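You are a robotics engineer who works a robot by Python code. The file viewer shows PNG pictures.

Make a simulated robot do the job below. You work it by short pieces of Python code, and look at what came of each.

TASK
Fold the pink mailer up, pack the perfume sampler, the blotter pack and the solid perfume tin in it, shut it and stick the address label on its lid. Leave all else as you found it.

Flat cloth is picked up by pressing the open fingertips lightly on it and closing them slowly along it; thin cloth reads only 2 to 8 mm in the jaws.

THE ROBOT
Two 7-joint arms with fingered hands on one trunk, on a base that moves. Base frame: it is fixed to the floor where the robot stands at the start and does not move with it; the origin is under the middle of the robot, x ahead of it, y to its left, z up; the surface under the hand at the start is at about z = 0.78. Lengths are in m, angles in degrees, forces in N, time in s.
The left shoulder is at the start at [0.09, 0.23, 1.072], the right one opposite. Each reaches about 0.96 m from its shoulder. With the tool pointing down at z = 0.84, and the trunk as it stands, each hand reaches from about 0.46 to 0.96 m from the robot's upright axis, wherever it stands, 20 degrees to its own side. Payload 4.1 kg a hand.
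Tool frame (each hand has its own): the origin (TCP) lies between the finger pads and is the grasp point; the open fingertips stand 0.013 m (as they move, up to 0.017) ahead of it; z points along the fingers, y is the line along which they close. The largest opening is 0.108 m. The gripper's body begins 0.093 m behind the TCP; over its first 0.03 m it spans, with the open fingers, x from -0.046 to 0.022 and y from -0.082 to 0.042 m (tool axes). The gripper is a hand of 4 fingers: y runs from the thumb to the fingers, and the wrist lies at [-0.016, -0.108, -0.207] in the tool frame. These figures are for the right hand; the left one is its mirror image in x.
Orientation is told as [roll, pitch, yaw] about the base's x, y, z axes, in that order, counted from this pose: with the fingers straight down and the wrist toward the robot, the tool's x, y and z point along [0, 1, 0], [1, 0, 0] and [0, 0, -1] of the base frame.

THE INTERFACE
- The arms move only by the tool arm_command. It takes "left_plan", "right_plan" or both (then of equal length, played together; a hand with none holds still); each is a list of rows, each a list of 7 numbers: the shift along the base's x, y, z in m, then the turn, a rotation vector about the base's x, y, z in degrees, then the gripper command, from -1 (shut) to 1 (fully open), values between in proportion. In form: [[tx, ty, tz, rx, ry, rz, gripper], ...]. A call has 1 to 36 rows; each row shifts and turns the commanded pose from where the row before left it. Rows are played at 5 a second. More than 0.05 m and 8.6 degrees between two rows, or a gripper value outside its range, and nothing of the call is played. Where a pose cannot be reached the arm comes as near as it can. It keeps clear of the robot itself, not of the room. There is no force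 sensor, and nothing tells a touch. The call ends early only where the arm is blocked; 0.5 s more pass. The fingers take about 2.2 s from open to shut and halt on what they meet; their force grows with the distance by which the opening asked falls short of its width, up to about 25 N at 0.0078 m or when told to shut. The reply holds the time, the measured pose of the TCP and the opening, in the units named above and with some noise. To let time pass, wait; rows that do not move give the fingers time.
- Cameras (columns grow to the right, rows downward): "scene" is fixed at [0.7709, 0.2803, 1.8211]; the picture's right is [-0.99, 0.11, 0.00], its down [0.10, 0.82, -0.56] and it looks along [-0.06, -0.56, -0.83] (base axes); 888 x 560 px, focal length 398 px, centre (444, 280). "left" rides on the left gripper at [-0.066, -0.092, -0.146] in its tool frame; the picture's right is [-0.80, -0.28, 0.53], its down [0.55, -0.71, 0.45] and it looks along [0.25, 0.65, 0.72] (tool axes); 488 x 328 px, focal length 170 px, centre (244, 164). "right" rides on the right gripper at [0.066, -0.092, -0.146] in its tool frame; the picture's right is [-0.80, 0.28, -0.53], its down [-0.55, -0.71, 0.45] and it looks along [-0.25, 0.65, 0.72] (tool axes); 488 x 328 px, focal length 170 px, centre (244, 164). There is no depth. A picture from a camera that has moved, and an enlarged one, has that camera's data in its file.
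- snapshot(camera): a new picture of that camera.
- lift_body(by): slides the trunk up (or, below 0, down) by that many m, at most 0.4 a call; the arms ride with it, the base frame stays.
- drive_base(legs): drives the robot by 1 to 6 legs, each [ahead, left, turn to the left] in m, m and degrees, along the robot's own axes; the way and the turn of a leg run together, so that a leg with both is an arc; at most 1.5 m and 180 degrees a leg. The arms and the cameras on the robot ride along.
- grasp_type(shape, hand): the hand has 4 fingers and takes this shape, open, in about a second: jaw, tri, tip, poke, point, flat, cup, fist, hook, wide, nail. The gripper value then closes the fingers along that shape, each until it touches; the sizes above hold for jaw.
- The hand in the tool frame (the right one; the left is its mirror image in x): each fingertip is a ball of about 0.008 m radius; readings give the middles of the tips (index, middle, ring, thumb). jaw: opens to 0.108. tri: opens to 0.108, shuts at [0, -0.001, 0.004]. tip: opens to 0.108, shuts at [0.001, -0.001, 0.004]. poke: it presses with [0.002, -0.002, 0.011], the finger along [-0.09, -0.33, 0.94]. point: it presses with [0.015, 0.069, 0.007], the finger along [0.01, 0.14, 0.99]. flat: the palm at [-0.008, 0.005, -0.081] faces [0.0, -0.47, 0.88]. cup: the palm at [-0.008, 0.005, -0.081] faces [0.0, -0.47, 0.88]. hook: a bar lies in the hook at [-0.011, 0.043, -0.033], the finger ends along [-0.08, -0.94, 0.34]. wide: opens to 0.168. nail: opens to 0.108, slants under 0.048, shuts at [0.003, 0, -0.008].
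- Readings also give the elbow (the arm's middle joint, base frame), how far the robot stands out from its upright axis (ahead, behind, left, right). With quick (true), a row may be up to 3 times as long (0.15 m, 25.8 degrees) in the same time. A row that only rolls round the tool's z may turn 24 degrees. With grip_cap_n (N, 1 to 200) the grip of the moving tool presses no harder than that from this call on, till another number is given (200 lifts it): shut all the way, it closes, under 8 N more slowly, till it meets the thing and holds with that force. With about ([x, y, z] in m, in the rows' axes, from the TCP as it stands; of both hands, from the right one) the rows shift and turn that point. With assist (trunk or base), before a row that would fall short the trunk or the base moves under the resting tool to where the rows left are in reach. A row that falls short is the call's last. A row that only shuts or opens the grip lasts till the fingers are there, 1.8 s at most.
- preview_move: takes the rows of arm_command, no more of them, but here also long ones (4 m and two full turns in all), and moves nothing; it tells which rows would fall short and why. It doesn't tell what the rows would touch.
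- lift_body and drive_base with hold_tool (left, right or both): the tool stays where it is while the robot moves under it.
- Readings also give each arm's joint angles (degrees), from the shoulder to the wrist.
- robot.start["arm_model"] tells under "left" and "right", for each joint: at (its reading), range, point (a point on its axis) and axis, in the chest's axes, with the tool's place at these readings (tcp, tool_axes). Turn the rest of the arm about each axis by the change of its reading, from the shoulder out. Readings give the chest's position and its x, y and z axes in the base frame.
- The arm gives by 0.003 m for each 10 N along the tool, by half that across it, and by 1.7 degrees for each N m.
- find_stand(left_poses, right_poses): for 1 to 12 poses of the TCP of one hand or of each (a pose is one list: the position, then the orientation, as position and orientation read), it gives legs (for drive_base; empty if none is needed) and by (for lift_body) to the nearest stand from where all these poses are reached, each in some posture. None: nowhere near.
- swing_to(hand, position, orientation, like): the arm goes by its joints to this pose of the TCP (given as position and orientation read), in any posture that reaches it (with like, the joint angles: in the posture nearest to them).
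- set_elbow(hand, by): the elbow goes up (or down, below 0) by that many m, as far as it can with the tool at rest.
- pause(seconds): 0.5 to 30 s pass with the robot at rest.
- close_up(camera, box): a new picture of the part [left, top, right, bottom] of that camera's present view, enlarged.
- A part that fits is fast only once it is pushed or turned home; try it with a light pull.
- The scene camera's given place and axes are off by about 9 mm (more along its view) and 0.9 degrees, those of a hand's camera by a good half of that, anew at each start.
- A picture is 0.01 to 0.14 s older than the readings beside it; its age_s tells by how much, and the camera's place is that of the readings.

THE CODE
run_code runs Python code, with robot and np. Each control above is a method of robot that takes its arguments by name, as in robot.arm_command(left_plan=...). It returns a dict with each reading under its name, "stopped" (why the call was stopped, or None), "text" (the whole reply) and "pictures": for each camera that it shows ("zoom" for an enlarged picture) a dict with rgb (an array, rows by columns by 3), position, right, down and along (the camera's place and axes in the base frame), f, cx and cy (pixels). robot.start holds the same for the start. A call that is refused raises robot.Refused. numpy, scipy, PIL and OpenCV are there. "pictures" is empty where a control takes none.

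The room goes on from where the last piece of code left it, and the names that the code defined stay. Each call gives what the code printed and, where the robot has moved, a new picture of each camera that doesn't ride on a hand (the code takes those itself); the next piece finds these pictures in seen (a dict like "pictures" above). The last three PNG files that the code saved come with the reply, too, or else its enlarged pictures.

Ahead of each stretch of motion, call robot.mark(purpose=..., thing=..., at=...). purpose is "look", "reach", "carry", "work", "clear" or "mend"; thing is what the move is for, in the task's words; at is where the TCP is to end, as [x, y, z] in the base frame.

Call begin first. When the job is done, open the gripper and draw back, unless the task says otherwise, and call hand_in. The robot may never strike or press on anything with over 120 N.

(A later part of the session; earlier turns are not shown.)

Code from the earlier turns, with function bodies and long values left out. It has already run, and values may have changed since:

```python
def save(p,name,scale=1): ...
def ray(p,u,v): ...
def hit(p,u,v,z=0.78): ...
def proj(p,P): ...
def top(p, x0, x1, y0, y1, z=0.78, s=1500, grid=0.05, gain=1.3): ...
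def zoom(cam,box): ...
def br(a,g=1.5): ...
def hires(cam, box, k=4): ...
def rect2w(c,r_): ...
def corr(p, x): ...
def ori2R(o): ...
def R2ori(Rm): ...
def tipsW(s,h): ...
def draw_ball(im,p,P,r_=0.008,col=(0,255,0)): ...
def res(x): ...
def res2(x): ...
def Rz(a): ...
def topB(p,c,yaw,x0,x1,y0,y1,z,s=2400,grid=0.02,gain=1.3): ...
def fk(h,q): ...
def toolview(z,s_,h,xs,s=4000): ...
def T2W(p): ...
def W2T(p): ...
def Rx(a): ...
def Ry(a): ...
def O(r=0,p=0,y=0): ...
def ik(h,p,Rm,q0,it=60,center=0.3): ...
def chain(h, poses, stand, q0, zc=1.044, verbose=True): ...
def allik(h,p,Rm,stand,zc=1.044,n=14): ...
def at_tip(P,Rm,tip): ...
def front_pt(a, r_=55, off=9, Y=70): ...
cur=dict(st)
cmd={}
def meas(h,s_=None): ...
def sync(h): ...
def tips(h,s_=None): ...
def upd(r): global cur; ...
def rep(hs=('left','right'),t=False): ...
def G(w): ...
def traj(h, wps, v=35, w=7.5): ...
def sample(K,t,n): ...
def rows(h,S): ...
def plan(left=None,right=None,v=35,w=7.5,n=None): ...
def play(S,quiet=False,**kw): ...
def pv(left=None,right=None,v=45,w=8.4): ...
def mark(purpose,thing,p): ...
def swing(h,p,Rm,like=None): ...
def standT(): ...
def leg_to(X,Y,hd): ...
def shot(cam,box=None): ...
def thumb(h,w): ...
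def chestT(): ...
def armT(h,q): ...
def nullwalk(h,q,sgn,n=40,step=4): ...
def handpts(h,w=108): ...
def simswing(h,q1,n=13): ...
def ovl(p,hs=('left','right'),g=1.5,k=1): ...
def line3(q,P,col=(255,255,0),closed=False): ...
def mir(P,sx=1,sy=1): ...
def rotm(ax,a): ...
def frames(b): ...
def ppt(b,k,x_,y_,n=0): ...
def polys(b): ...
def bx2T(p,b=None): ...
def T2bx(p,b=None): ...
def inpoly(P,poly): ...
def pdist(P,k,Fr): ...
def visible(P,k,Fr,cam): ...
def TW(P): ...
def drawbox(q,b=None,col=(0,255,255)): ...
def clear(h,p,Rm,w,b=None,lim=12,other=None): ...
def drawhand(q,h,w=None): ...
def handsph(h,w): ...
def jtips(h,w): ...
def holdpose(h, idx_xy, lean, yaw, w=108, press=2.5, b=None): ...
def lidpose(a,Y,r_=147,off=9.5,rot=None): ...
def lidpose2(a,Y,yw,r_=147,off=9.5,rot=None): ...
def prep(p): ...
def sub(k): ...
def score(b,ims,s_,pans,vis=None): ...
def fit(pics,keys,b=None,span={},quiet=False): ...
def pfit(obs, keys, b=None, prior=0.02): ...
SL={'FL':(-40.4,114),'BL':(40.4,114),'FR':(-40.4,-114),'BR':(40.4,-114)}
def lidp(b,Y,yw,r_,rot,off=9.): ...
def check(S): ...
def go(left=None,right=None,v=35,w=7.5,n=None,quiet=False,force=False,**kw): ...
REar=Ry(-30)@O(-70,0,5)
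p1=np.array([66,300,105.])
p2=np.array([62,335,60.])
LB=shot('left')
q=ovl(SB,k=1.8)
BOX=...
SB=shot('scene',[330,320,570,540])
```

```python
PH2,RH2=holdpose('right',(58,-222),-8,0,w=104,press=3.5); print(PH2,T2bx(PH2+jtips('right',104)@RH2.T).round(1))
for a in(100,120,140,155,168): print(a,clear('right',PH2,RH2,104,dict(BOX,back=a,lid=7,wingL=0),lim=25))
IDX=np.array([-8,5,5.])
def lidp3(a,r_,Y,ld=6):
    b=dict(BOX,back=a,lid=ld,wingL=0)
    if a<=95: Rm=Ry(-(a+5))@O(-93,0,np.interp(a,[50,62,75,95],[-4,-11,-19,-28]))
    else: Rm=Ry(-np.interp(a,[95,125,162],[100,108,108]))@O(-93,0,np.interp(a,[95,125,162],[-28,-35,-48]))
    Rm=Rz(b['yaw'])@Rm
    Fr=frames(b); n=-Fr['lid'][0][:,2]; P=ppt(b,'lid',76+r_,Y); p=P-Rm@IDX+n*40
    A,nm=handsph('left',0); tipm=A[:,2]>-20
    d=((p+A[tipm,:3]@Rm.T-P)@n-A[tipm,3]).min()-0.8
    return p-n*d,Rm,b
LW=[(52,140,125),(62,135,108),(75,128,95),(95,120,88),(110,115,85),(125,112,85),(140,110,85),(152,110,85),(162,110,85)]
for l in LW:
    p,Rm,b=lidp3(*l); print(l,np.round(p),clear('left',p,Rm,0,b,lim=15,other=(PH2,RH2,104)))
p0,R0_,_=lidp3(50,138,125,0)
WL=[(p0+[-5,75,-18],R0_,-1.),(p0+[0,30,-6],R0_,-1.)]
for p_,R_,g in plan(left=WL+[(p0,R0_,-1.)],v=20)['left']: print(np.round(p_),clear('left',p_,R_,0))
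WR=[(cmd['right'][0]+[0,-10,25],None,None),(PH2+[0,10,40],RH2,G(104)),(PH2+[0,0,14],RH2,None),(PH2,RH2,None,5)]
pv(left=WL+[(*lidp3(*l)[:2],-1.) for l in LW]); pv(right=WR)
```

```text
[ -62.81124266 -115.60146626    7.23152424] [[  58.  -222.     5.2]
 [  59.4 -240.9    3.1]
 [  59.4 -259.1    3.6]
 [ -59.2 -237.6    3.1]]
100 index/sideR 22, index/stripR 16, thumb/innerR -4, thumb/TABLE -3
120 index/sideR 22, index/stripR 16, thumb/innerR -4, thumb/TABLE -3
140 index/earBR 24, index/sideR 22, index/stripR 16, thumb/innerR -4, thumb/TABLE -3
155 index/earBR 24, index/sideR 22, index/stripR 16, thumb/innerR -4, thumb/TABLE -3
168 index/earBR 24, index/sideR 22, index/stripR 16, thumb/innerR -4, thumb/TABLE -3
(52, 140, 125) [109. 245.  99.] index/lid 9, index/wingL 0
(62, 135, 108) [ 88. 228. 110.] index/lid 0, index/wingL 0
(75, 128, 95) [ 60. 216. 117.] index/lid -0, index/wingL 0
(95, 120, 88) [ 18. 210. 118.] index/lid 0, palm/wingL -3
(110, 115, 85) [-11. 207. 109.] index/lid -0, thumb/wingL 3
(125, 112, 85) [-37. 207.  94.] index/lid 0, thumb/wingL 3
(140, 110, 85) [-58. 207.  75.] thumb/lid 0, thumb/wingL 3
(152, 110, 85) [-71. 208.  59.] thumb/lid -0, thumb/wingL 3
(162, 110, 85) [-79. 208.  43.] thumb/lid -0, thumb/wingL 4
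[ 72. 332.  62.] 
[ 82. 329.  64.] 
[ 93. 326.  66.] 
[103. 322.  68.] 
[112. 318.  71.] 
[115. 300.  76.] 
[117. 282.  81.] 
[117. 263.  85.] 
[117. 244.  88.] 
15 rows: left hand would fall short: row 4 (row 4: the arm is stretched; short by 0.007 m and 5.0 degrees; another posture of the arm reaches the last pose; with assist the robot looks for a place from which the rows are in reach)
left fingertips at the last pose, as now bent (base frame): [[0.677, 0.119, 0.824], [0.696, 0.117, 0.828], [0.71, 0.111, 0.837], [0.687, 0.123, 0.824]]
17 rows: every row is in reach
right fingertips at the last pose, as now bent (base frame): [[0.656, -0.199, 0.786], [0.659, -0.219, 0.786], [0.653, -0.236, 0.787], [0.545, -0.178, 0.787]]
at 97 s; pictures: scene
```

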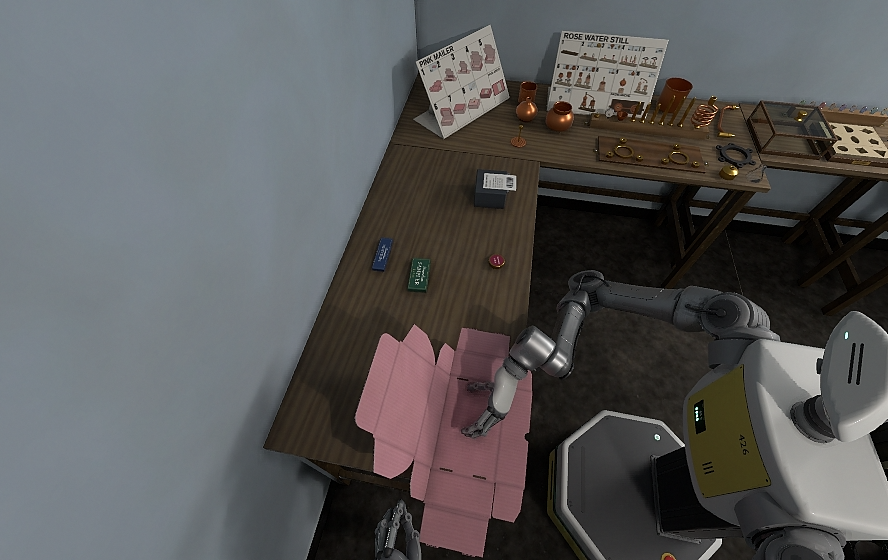

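```python
def lidp3(a,r_,Y,ld=6):
    b=dict(BOX,back=a,lid=ld,wingL=0)
    if a<=95: Rm=Ry(-(a+3))@O(-93,0,np.interp(a,[50,62,75,95],[3,-4,-14,-28]))
    else: Rm=Ry(-np.interp(a,[95,125,162],[98,108,108]))@O(-93,0,np.interp(a,[95,125,162],[-28,-35,-48]))
    Rm=Rz(b['yaw'])@Rm
    Fr=frames(b); n=-Fr['lid'][0][:,2]; P=ppt(b,'lid',76+r_,Y); p=P-Rm@IDX+n*40
    A,nm=handsph('left',0); tipm=A[:,2]>-20
    d=((p+A[tipm,:3]@Rm.T-P)@n-A[tipm,3]).min()-0.8
    return p-n*d,Rm,b
LW=[(62,135,112),(75,128,97),(95,120,88),(110,115,85),(125,112,85),(140,110,85),(152,110,85),(162,110,85)]
p0,R0_,_=lidp3(51,138,125,0)
WL=[(p0+[-8,70,-14],R0_,-1.),(p0+[0,30,-4],R0_,-1.),(p0,R0_,-1.)]
for l in LW[:3]:
    p,Rm,b=lidp3(*l); print(l,np.round(p),clear('left',p,Rm,0,b,lim=15))
pv(left=WL+[(*lidp3(*l)[:2],-1.) for l in LW])
PH2,RH2=holdpose('right',(54,-222),-6,0,w=96,press=3.5)
WR=[(cmd['right'][0]+[0,-10,25],None,None),(PH2+[0,10,40],RH2,G(96)),(PH2+[0,0,14],RH2,None),(PH2,RH2,None,5)]
mark('reach','pink mailer',PH2)
go(right=WR,left=WL); rep(t=True)
save(drawbox(ovl(shot('scene',[330,310,570,540]),k=1.6,g=1.3),BOX),'b.png')
```

```text
(62, 135, 112) [ 88. 232. 109.] index/lid 0, index/wingL -0
(75, 128, 97) [ 60. 218. 116.] index/lid 0, index/wingL 1
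(95, 120, 88) [ 18. 210. 118.] index/lid 0, palm/wingL -1
16 rows: left hand would fall short: row 5 (row 5: the arm is stretched; short by 0.01 m and 1.0 degrees; another posture of the arm reaches the last pose; with assist the robot looks for a place from which the rows are in reach)
left fingertips at the last pose, as now bent (base frame): [[0.677, 0.12, 0.824], [0.696, 0.117, 0.828], [0.71, 0.111, 0.837], [0.687, 0.123, 0.824]]
left hand would fall short: row 13 (row 13: the arm is stretched; short by 0.005 m and 3.0 degrees; another posture of the arm reaches the last pose; with assist the robot looks for a place from which the rows are in reach)
left fingertips at the last pose, as now bent (base frame): [[0.877, 0.094, 0.884], [0.89, 0.091, 0.869], [0.906, 0.088, 0.861], [0.88, 0.096, 0.874]]
right fingertips at the last pose, as now bent (base frame): [[0.656, -0.198, 0.785], [0.66, -0.218, 0.785], [0.654, -0.236, 0.788], [0.546, -0.177, 0.786]]
Traceback (most recent call last):
  File "code43", line 19, in <module>
    go(right=WR,left=WL); rep(t=True)
    ~~^^^^^^^^^^^^^^^^^^
  File "code38", line 9, in go
    if not force and not check(S): raise RuntimeError('not played: preview falls short')
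                                   ^^^^^^^^^^^^^^^^^^^^^^^^^^^^^^^^^^^^^^^^^^^^^^^^^^^^^
RuntimeError: not played: preview falls short
at 100 s; pictures: scene
```

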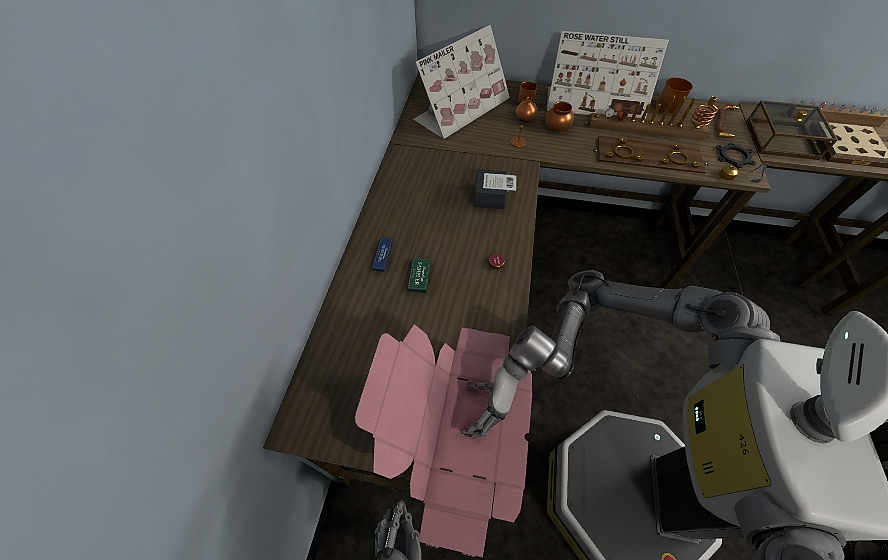

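```python
def lidp3(a,r_,Y,ld=6):
    b=dict(BOX,back=a,lid=ld,wingL=0)
    if a<=95: Rm=Ry(-(a+3))@O(np.interp(a,[50,62,75,95],[-85,-86,-89,-93]),0,np.interp(a,[50,62,75,95],[3,-3,-13,-28]))
    else: Rm=Ry(-np.interp(a,[95,125,162],[98,108,108]))@O(-93,0,np.interp(a,[95,125,162],[-28,-35,-48]))
    Rm=Rz(b['yaw'])@Rm
    Fr=frames(b); n=-Fr['lid'][0][:,2]; P=ppt(b,'lid',76+r_,Y); p=P-Rm@IDX+n*40
    A,nm=handsph('left',0); tipm=A[:,2]>-20
    d=((p+A[tipm,:3]@Rm.T-P)@n-A[tipm,3]).min()-0.8
    return p-n*d,Rm,b
p0,R0_,_=lidp3(51,135,125,0)
WL=[(p0+[-6,70,-12],R0_,-1.),(p0+[0,30,-4],R0_,-1.),(p0,R0_,-1.)]
for p_,R_,g in plan(left=WL,v=20)['left']: print(np.round(p_),clear('left',p_,R_,0))
for l in LW[:3]:
    p,Rm,b=lidp3(*l); print(l,np.round(p),clear('left',p,Rm,0,b,lim=15))
pv(left=WL+[(*lidp3(*l)[:2],-1.) for l in LW],v=18)
go(right=WR,left=WL); rep(t=True)
save(drawbox(ovl(shot('scene',[330,310,570,540]),k=1.6,g=1.3),BOX),'b.png')
```

```text
[ 73. 330.  63.] 
[ 84. 325.  67.] 
[ 96. 321.  70.] 
[107. 316.  73.] 
[111. 300.  77.] 
[114. 282.  81.] 
[115. 264.  84.] 
[115. 245.  86.] wrist/innerL 9
(62, 135, 112) [ 89. 233. 108.] index/lid 3, index/wingL -4
(75, 128, 97) [ 61. 218. 116.] index/lid 0, index/wingL -3
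(95, 120, 88) [ 18. 210. 118.] index/lid 0, palm/wingL -1
22 rows: every row is in reach
left fingertips at the last pose, as now bent (base frame): [[0.677, 0.119, 0.824], [0.696, 0.116, 0.828], [0.71, 0.111, 0.837], [0.687, 0.123, 0.824]]
left t=106.8 pos [112.5 244.9  86.8] err [-2.2 -0.   0.7] [-0.2  0.3  0.2] w 0.0 q [68, 39, -106, 51, 72, 77, 72]
right t=106.8 pos [ -65.3 -116.4   12.5] err [-2.3 -0.8  5.6] [-0.3 -0.7 -0.1] w 0.0968 q [30, 24, -17, 124, 20, -104, 40]
left t=106.8 pos [112.5 244.9  86.8] err [-2.2 -0.   0.7] [-0.2  0.3  0.2] w 0.0 q [68, 39, -106, 51, 72, 77, 72]
   tips [[108.2, 239.3, 96.9], [121.1, 243.1, 81.9], [136.4, 246.9, 73.7], [109.0, 241.9, 85.2]] tool [[-9.9, 5.3, 5.1], [9.7, 1.1, 2.7], [27.1, 3.7, 0.4], [-2.1, -3.5, 2.7]]
right t=106.8 pos [ -65.3 -116.4   12.5] err [-2.3 -0.8  5.6] [-0.3 -0.7 -0.1] w 0.0968 q [30, 24, -17, 124, 20, -104, 40]
   tips [[-10.4, -108.3, 9.4], [-9.9, -128.0, 9.8], [-9.0, -143.8, 11.2], [-121.9, -122.1, 8.2]] tool [[8.1, 54.7, 5.3], [-11.4, 55.4, 2.9], [-27.0, 56.5, 0.0], [-6.6, -56.7, 2.3]]
at 107 s; pictures: scene, b.png
```

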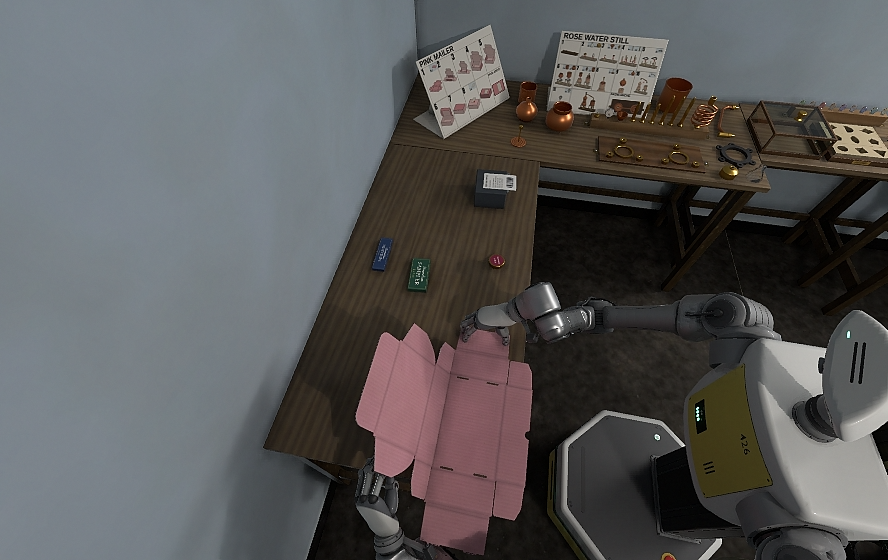

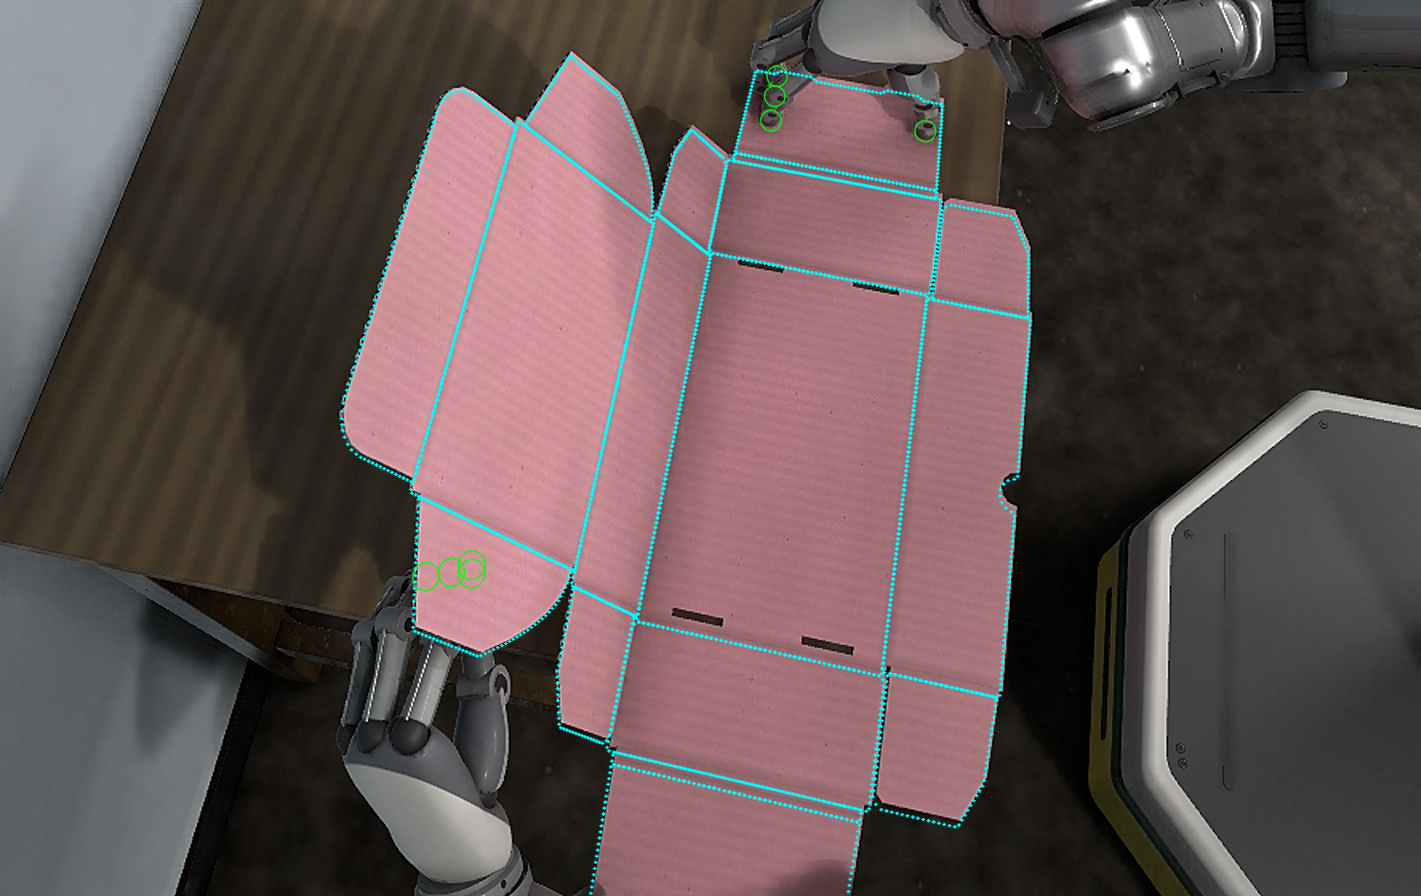

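```python
BOX.update(x=-61.5,y=114,yaw=-0.4)
WP=[(*lidp3(*l)[:2],-1.) for l in LW]
mark('work','pink mailer',WP[-1][0])
go(left=WP,v=14); rep(t=True)
SA=shot('scene',[340,320,600,550]); RA=shot('right')
save(drawbox(ovl(SA,k=1.6,g=1.3),dict(BOX,back=162,lid=6)),'a.png'); save(drawbox(ovl(RA,k=2.5,g=1.5),dict(BOX,back=162,lid=6)),'b.png')
```

```text
left t=110.8 pos [-82.9 206.   47.4] err [-2.7  0.1  4.5] [-0.2 -0.4  0.1] w 0.0 q [85, 66, -118, 101, 33, 48, 23]
left t=110.8 pos [-82.9 206.   47.4] err [-2.7  0.1  4.5] [-0.2 -0.4  0.1] w 0.0 q [85, 66, -118, 101, 33, 48, 23]
   tips [[-93.7, 196.3, 46.8], [-73.0, 200.7, 49.4], [-57.2, 202.5, 57.1], [-85.9, 204.7, 46.8]] tool [[-10.1, 9.1, 5.0], [10.3, 3.1, 3.9], [27.5, 3.3, 0.1], [-3.0, 1.3, 0.8]]
right t=110.8 pos [ -65.4 -117.2   12.2] err [-2.5 -1.7  5.3] [-0.2 -0.6  0.3] w 0.0953 q [30, 24, -17, 124, 21, -105, 40]
   tips [[-10.6, -108.4, 10.6], [-9.6, -126.2, 9.0], [-8.9, -144.3, 10.8], [-120.6, -124.0, 7.7]] tool [[8.7, 54.7, 3.7], [-9.2, 55.7, 3.6], [-27.0, 56.5, 0.0], [-7.2, -55.3, 2.5]]
at 113 s; pictures: scene, a.png, b.png
```

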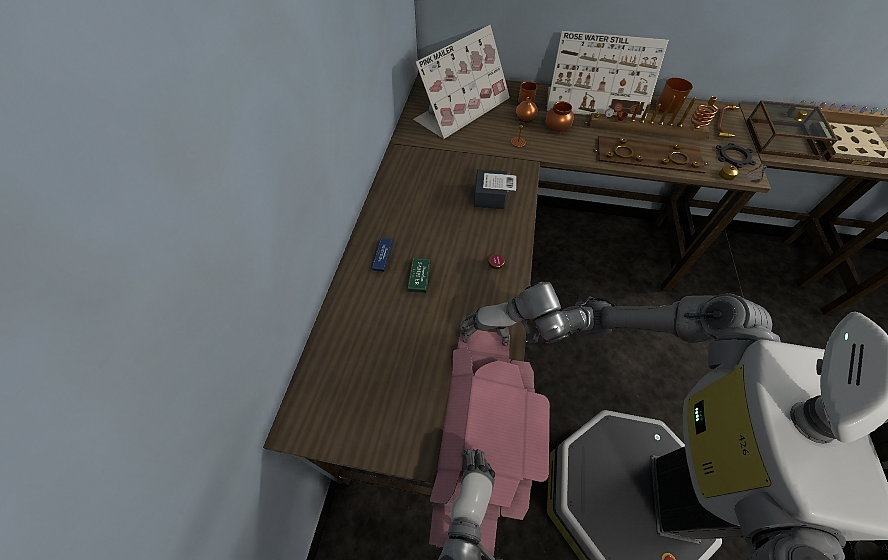

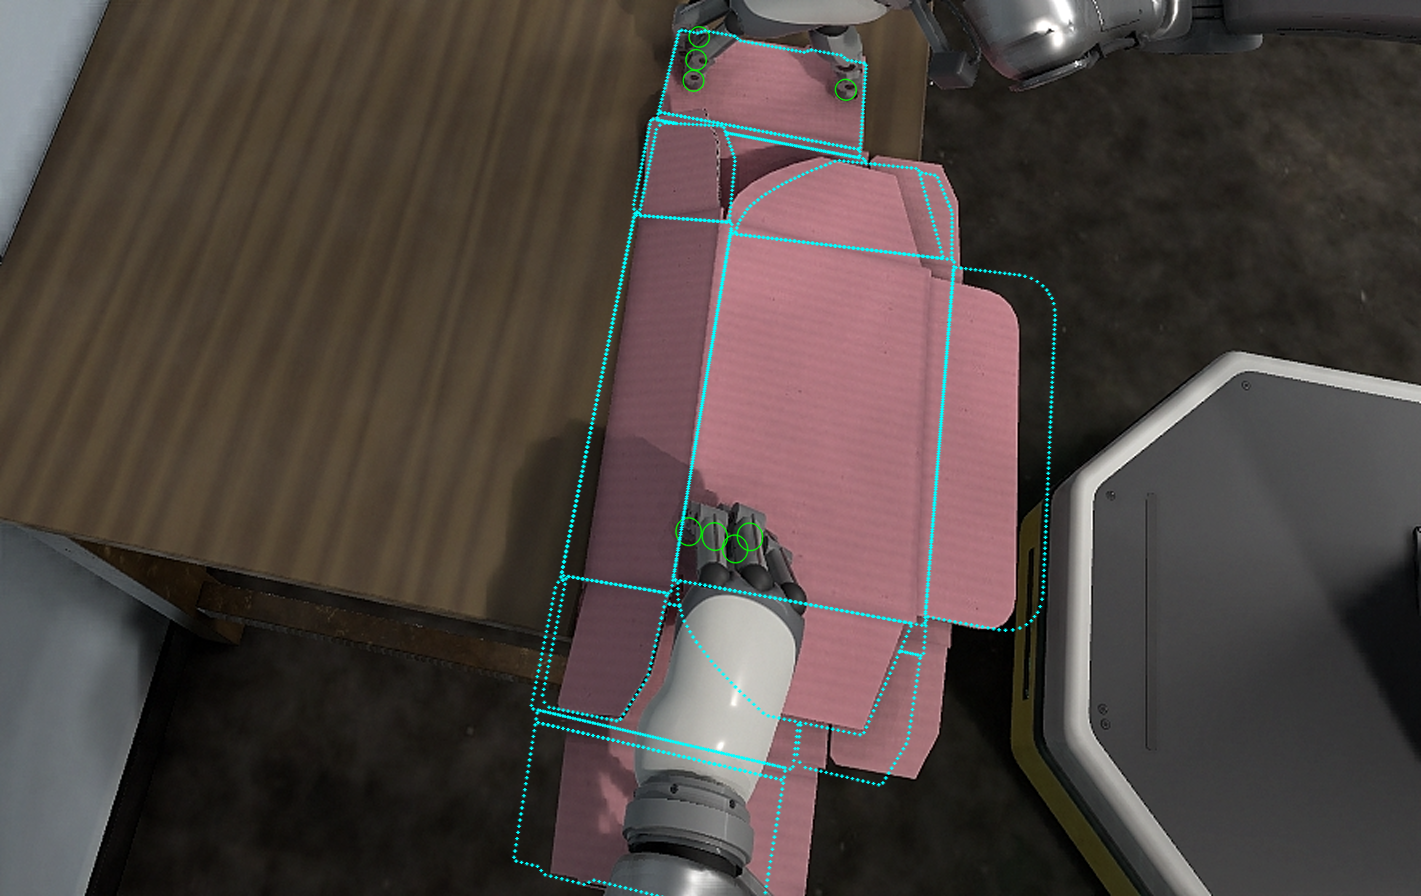

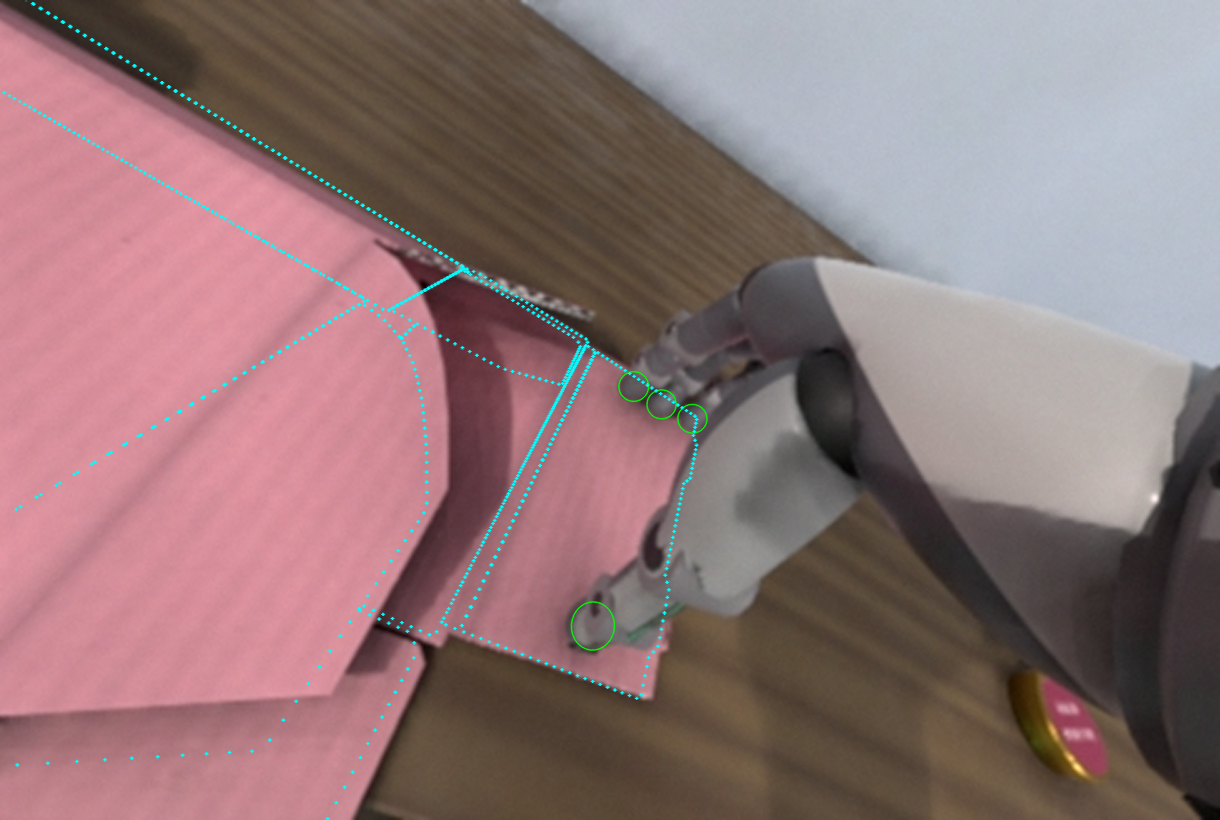

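```python
q=ovl(SA,k=1.6); q2=ovl(RA,k=2.5)
bA=pfit([(q,'lid',(297,-110),(931,267)),(q,'wingR',(268.2,-171.2),(896,175)),(q,'wingR',(213,-171.2),(820,158)),(q,'wingL',(268.2,171.2),(867,727)),(q,'earBR',(129.2,-189.5),(707,108)),
 (q,'earFL',(-129.2,189.5),(918,778)),(q,'earFL',(-142,164.5),(938,735)),(q,'earFR',(-129.2,-189.5),(942,165)),(q,'earFR',(-142,-164.5),(958,205)),(q2,'wingR',(268.2,-171.2),(331,694)),(q2,'wingR',(213,-171.2),(448,491)),(q2,'earBR',(129.2,-189.5),(594,315))],
 ['x','y','yaw','back','lid'],dict(BOX,back=140,lid=50))
bA['tuck']=-15
print(clear('left',*meas('left'),0,bA),ppt(bA,'lid',297,0),ppt(bA,'lid',147.5,0))
save(drawbox(ovl(SA,k=1.6,g=1.3),bA),'a.png'); save(drawbox(ovl(shot('left'),k=2.5,g=1.5),bA),'b.png')
```

```text
{'x': -73.0, 'y': 113.7, 'yaw': 2.3, 'back': 137.0, 'lid': 54.7} res mm [ 0.8  2.2  2.5  2.9  5.5  1.6  2.3  2.5  0.8  3.8  5.3 12.8]
ring/back 6, thumb/lid -7, thumb/wingL -5 [-195.51463435  108.79977117   16.68160887] [-49.25339742 114.64147952  47.0752762 ]
at 115 s; pictures: a.png, b.png
```

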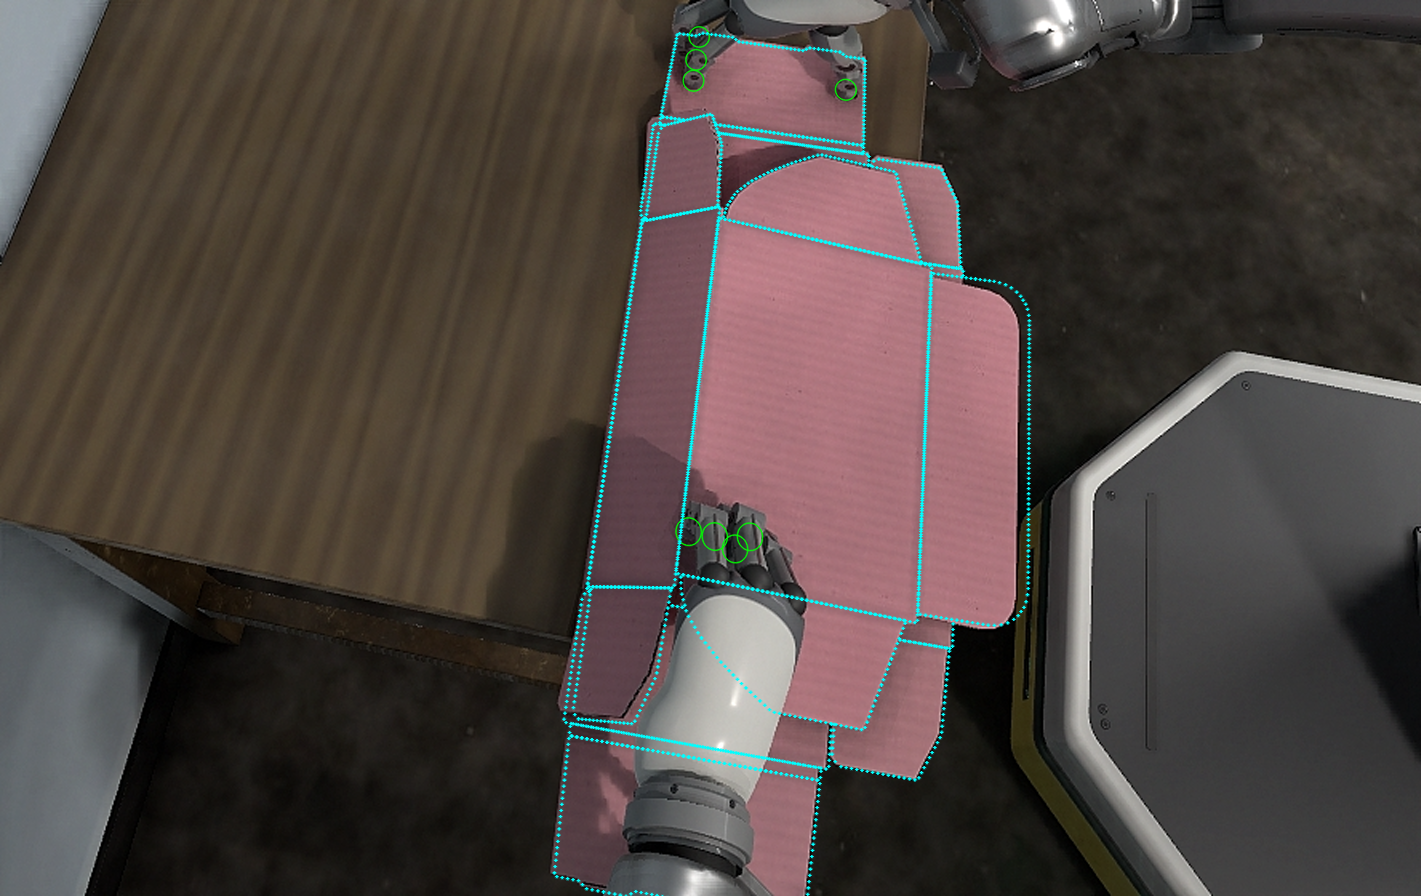

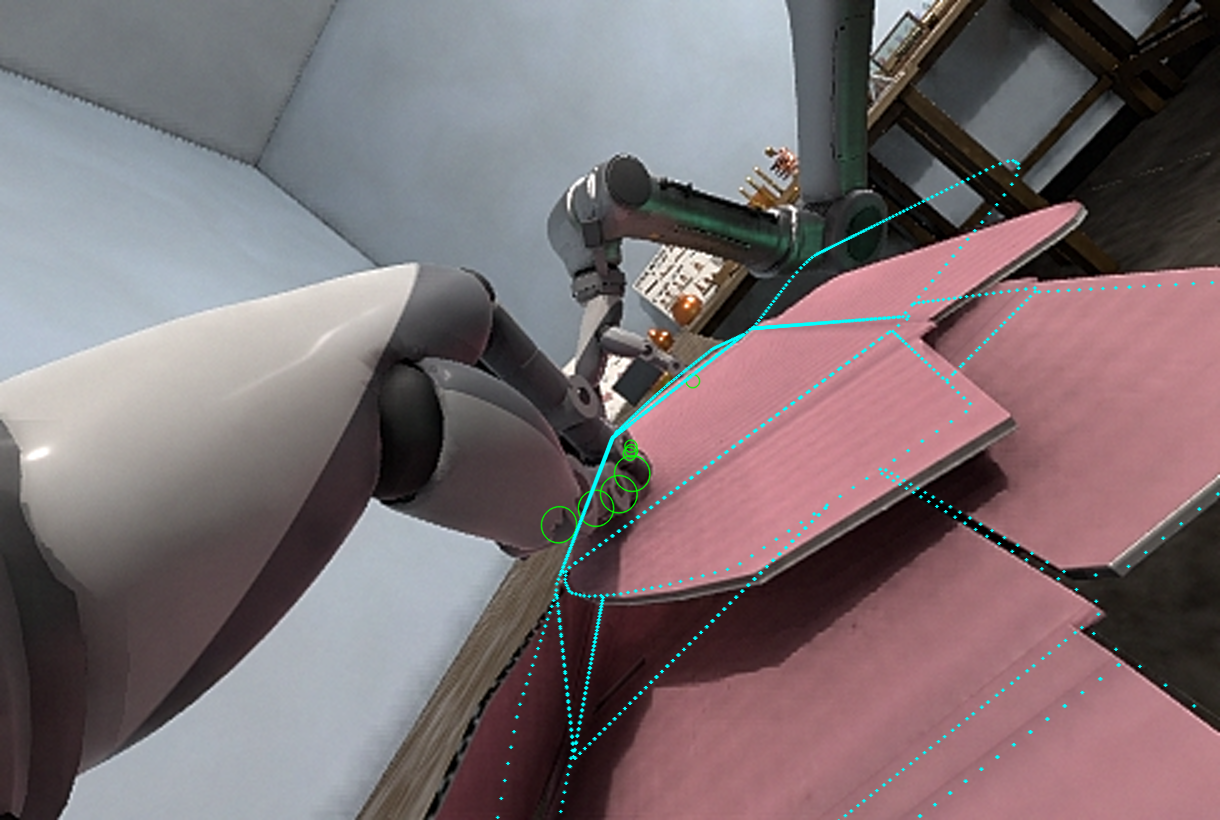

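```python
upd(robot.pause(seconds=8)); rep(['left'])
BOX.update(x=bA['x'],y=bA['y'],yaw=bA['yaw'])
LWb=[(145,110,85,20),(125,110,88,25),(105,112,100,25),(88,115,125,22),(76,118,160,20)]
WP=[(*lidp3(*l)[:2],-1.) for l in LWb]; WP.append((WP[-1][0]+[8,55,-5],None,-1.))
mark('clear','pink mailer',WP[-1][0])
go(left=WP,v=22); rep(t=True)
SB=shot('scene',[330,320,570,540]); LB=shot('left')
save(drawbox(ovl(SB,k=1.8,g=1.3),dict(BOX,back=65,lid=20)),'b.png'); save(drawbox(ovl(LB,k=2.5,g=1.5),dict(BOX,back=65,lid=20)),'c.png')
```

```text
left t=124.5 pos [-85.4 205.8  46.4] err [-5.2 -0.1  3.5] [-0.  -0.2 -0.2] w 0.0 q [85, 66, -118, 101, 33, 48, 23]
left t=127.9 pos [ 30.9 340.9 104.8] err [-1.6  2.1  0.1] [-0.1 -0.1 -0. ] w 0.0 q [70, 51, -113, 52, 55, 95, 59]
left t=127.9 pos [ 30.9 340.9 104.8] err [-1.6  2.1  0.1] [-0.1 -0.1 -0. ] w 0.0 q [70, 51, -113, 52, 55, 95, 59]
   tips [[22.1, 333.7, 112.7], [41.5, 338.8, 101.5], [59.0, 340.7, 104.5], [28.2, 339.7, 105.9]] tool [[-10.4, 7.5, 5.1], [10.9, -0.6, 2.9], [27.6, 5.2, 0.5], [-2.9, 0.8, 0.9]]
right t=127.9 pos [ -65.1 -117.1   12.2] err [-2.2 -1.5  5.3] [-0.2 -0.6  0.3] w 0.0953 q [30, 24, -17, 124, 21, -104, 40]
   tips [[-10.4, -108.2, 10.6], [-9.4, -126.0, 9.0], [-8.7, -144.1, 10.8], [-120.4, -123.8, 7.7]] tool [[8.7, 54.7, 3.7], [-9.2, 55.7, 3.6], [-27.0, 56.5, 0.0], [-7.2, -55.3, 2.5]]
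at 130 s; pictures: scene, b.png, c.png
```

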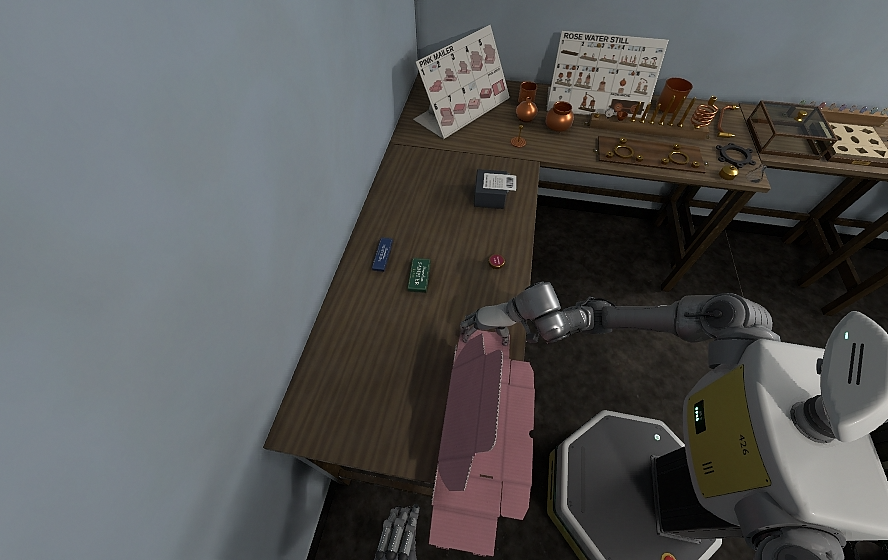

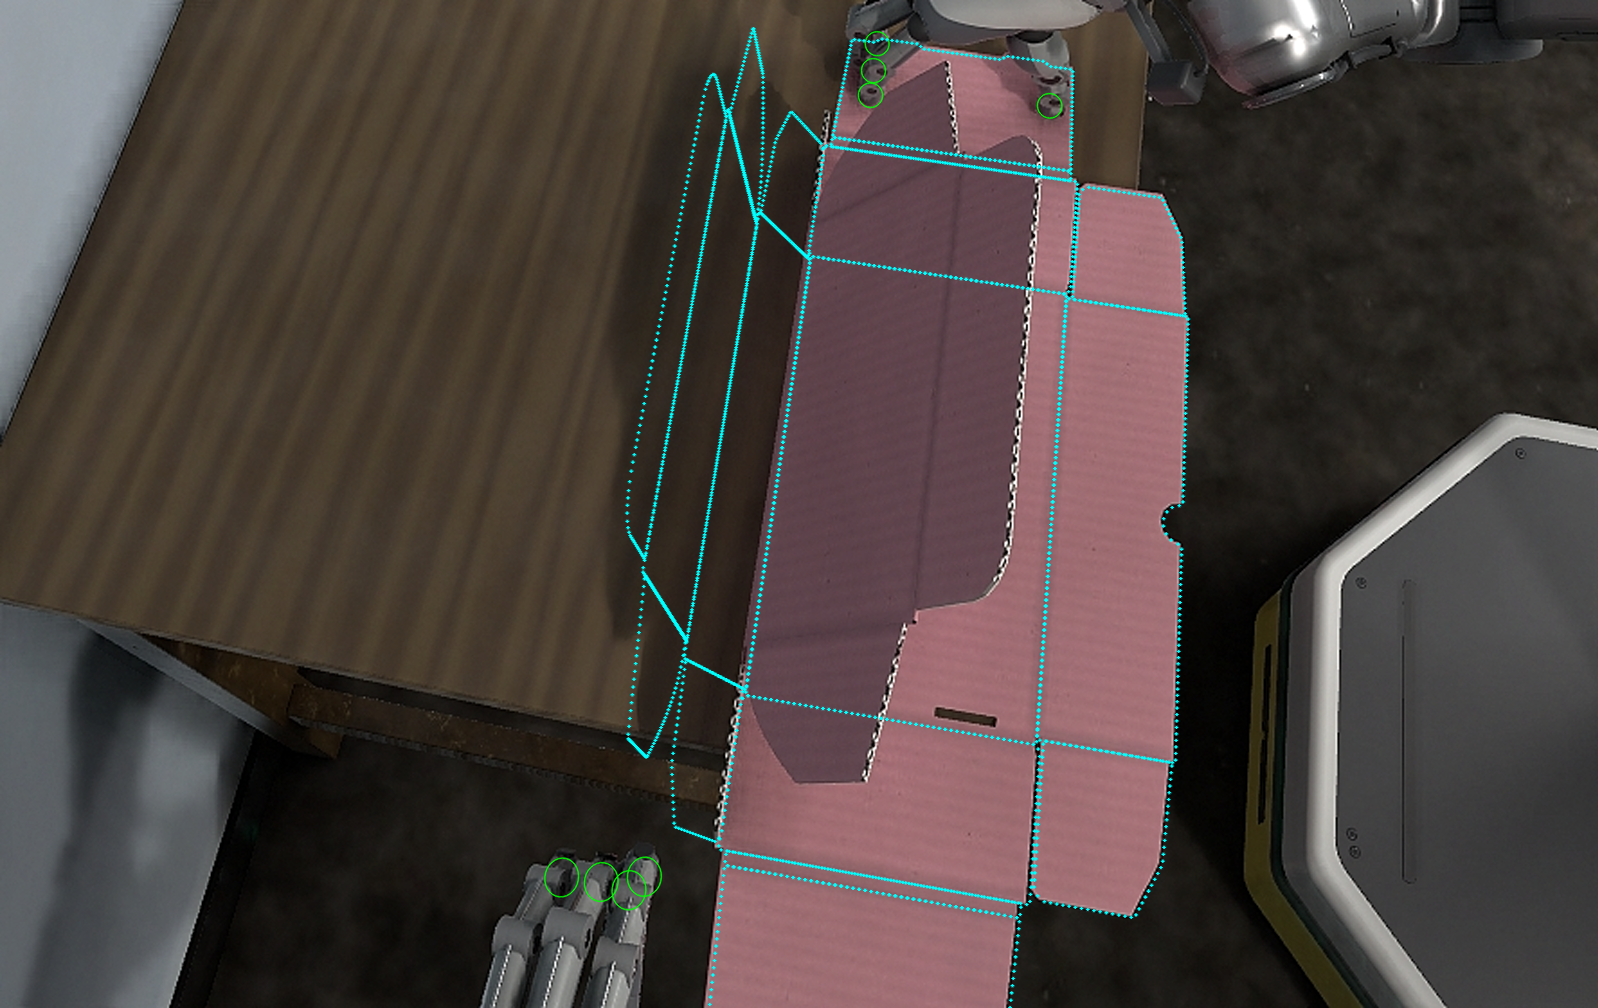

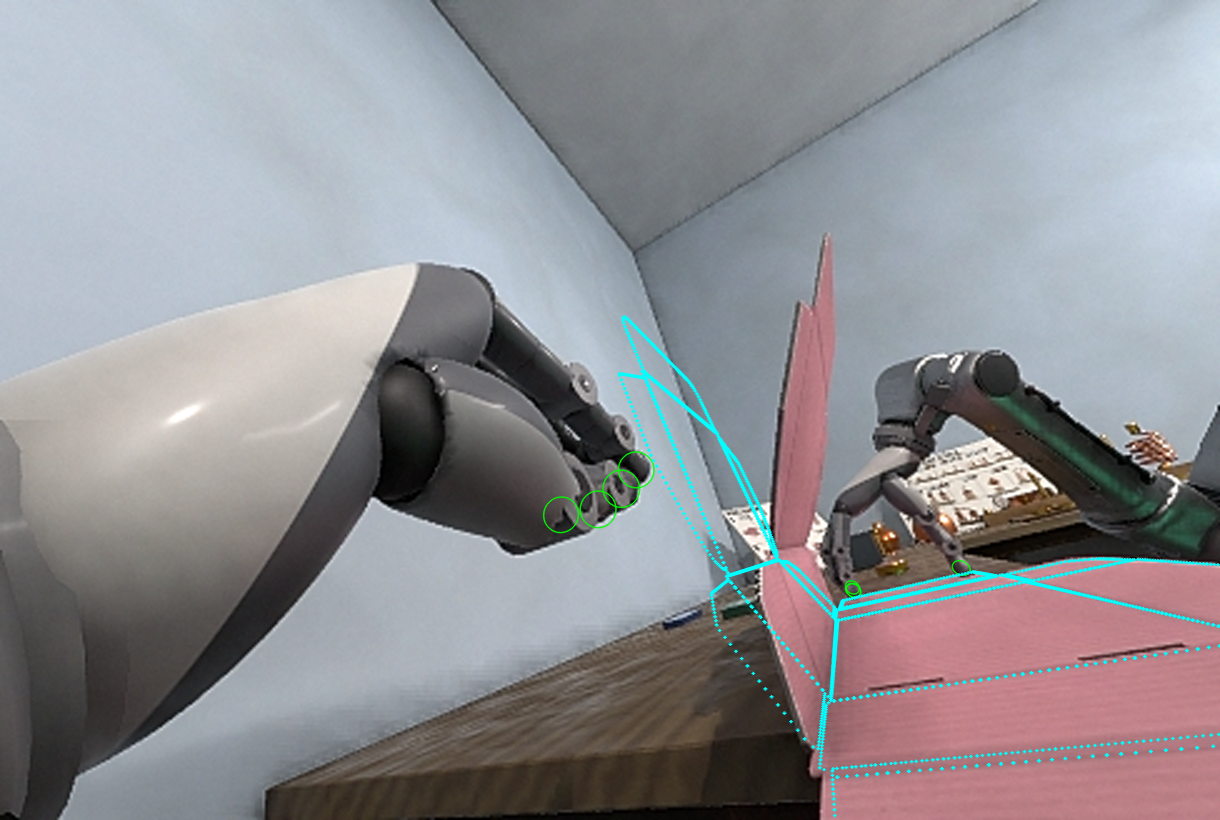

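```python
q=ovl(SB,k=1.8); q2=ovl(LB,k=2.5)
BOX=pfit([(q,'base',SL['FL'],(966,717)),(q,'lid',(297,-110),(962,152)),(q,'wingR',(268.2,-171.2),(948,62)),(q,'wingL',(268.2,171.2),(866,781)),(q,'wingL',(213,171.2),(796,782)),(q,'earBR',(129.2,-189.5),(828,112)),(q,'lid',(297,110),(915,623)),
  (q,'earFL',(-129.2,189.5),(1134,917)),(q,'earFR',(-129.2,-189.5),(1162,194)),(q2,'wingL',(268.2,171.2),(801,302))],['x','y','yaw','back','lid','wingL'],dict(BOX,back=92,lid=28))
SB=shot('scene',[330,320,570,540])
save(drawbox(ovl(SB,k=1.8,g=1.3),BOX),'b.png'); save(drawbox(ovl(shot('left'),k=2.5,g=1.5),BOX),'c.png')
```

```text
{'x': -72.2, 'y': 113.1, 'yaw': 2.3, 'back': 91.0, 'lid': 29.3, 'wingL': 0.5} res mm [1.1 1.5 1.9 0.9 1.3 0.6 1.  0.7 1.8 1.8]
at 133 s; pictures: b.png, c.png
```

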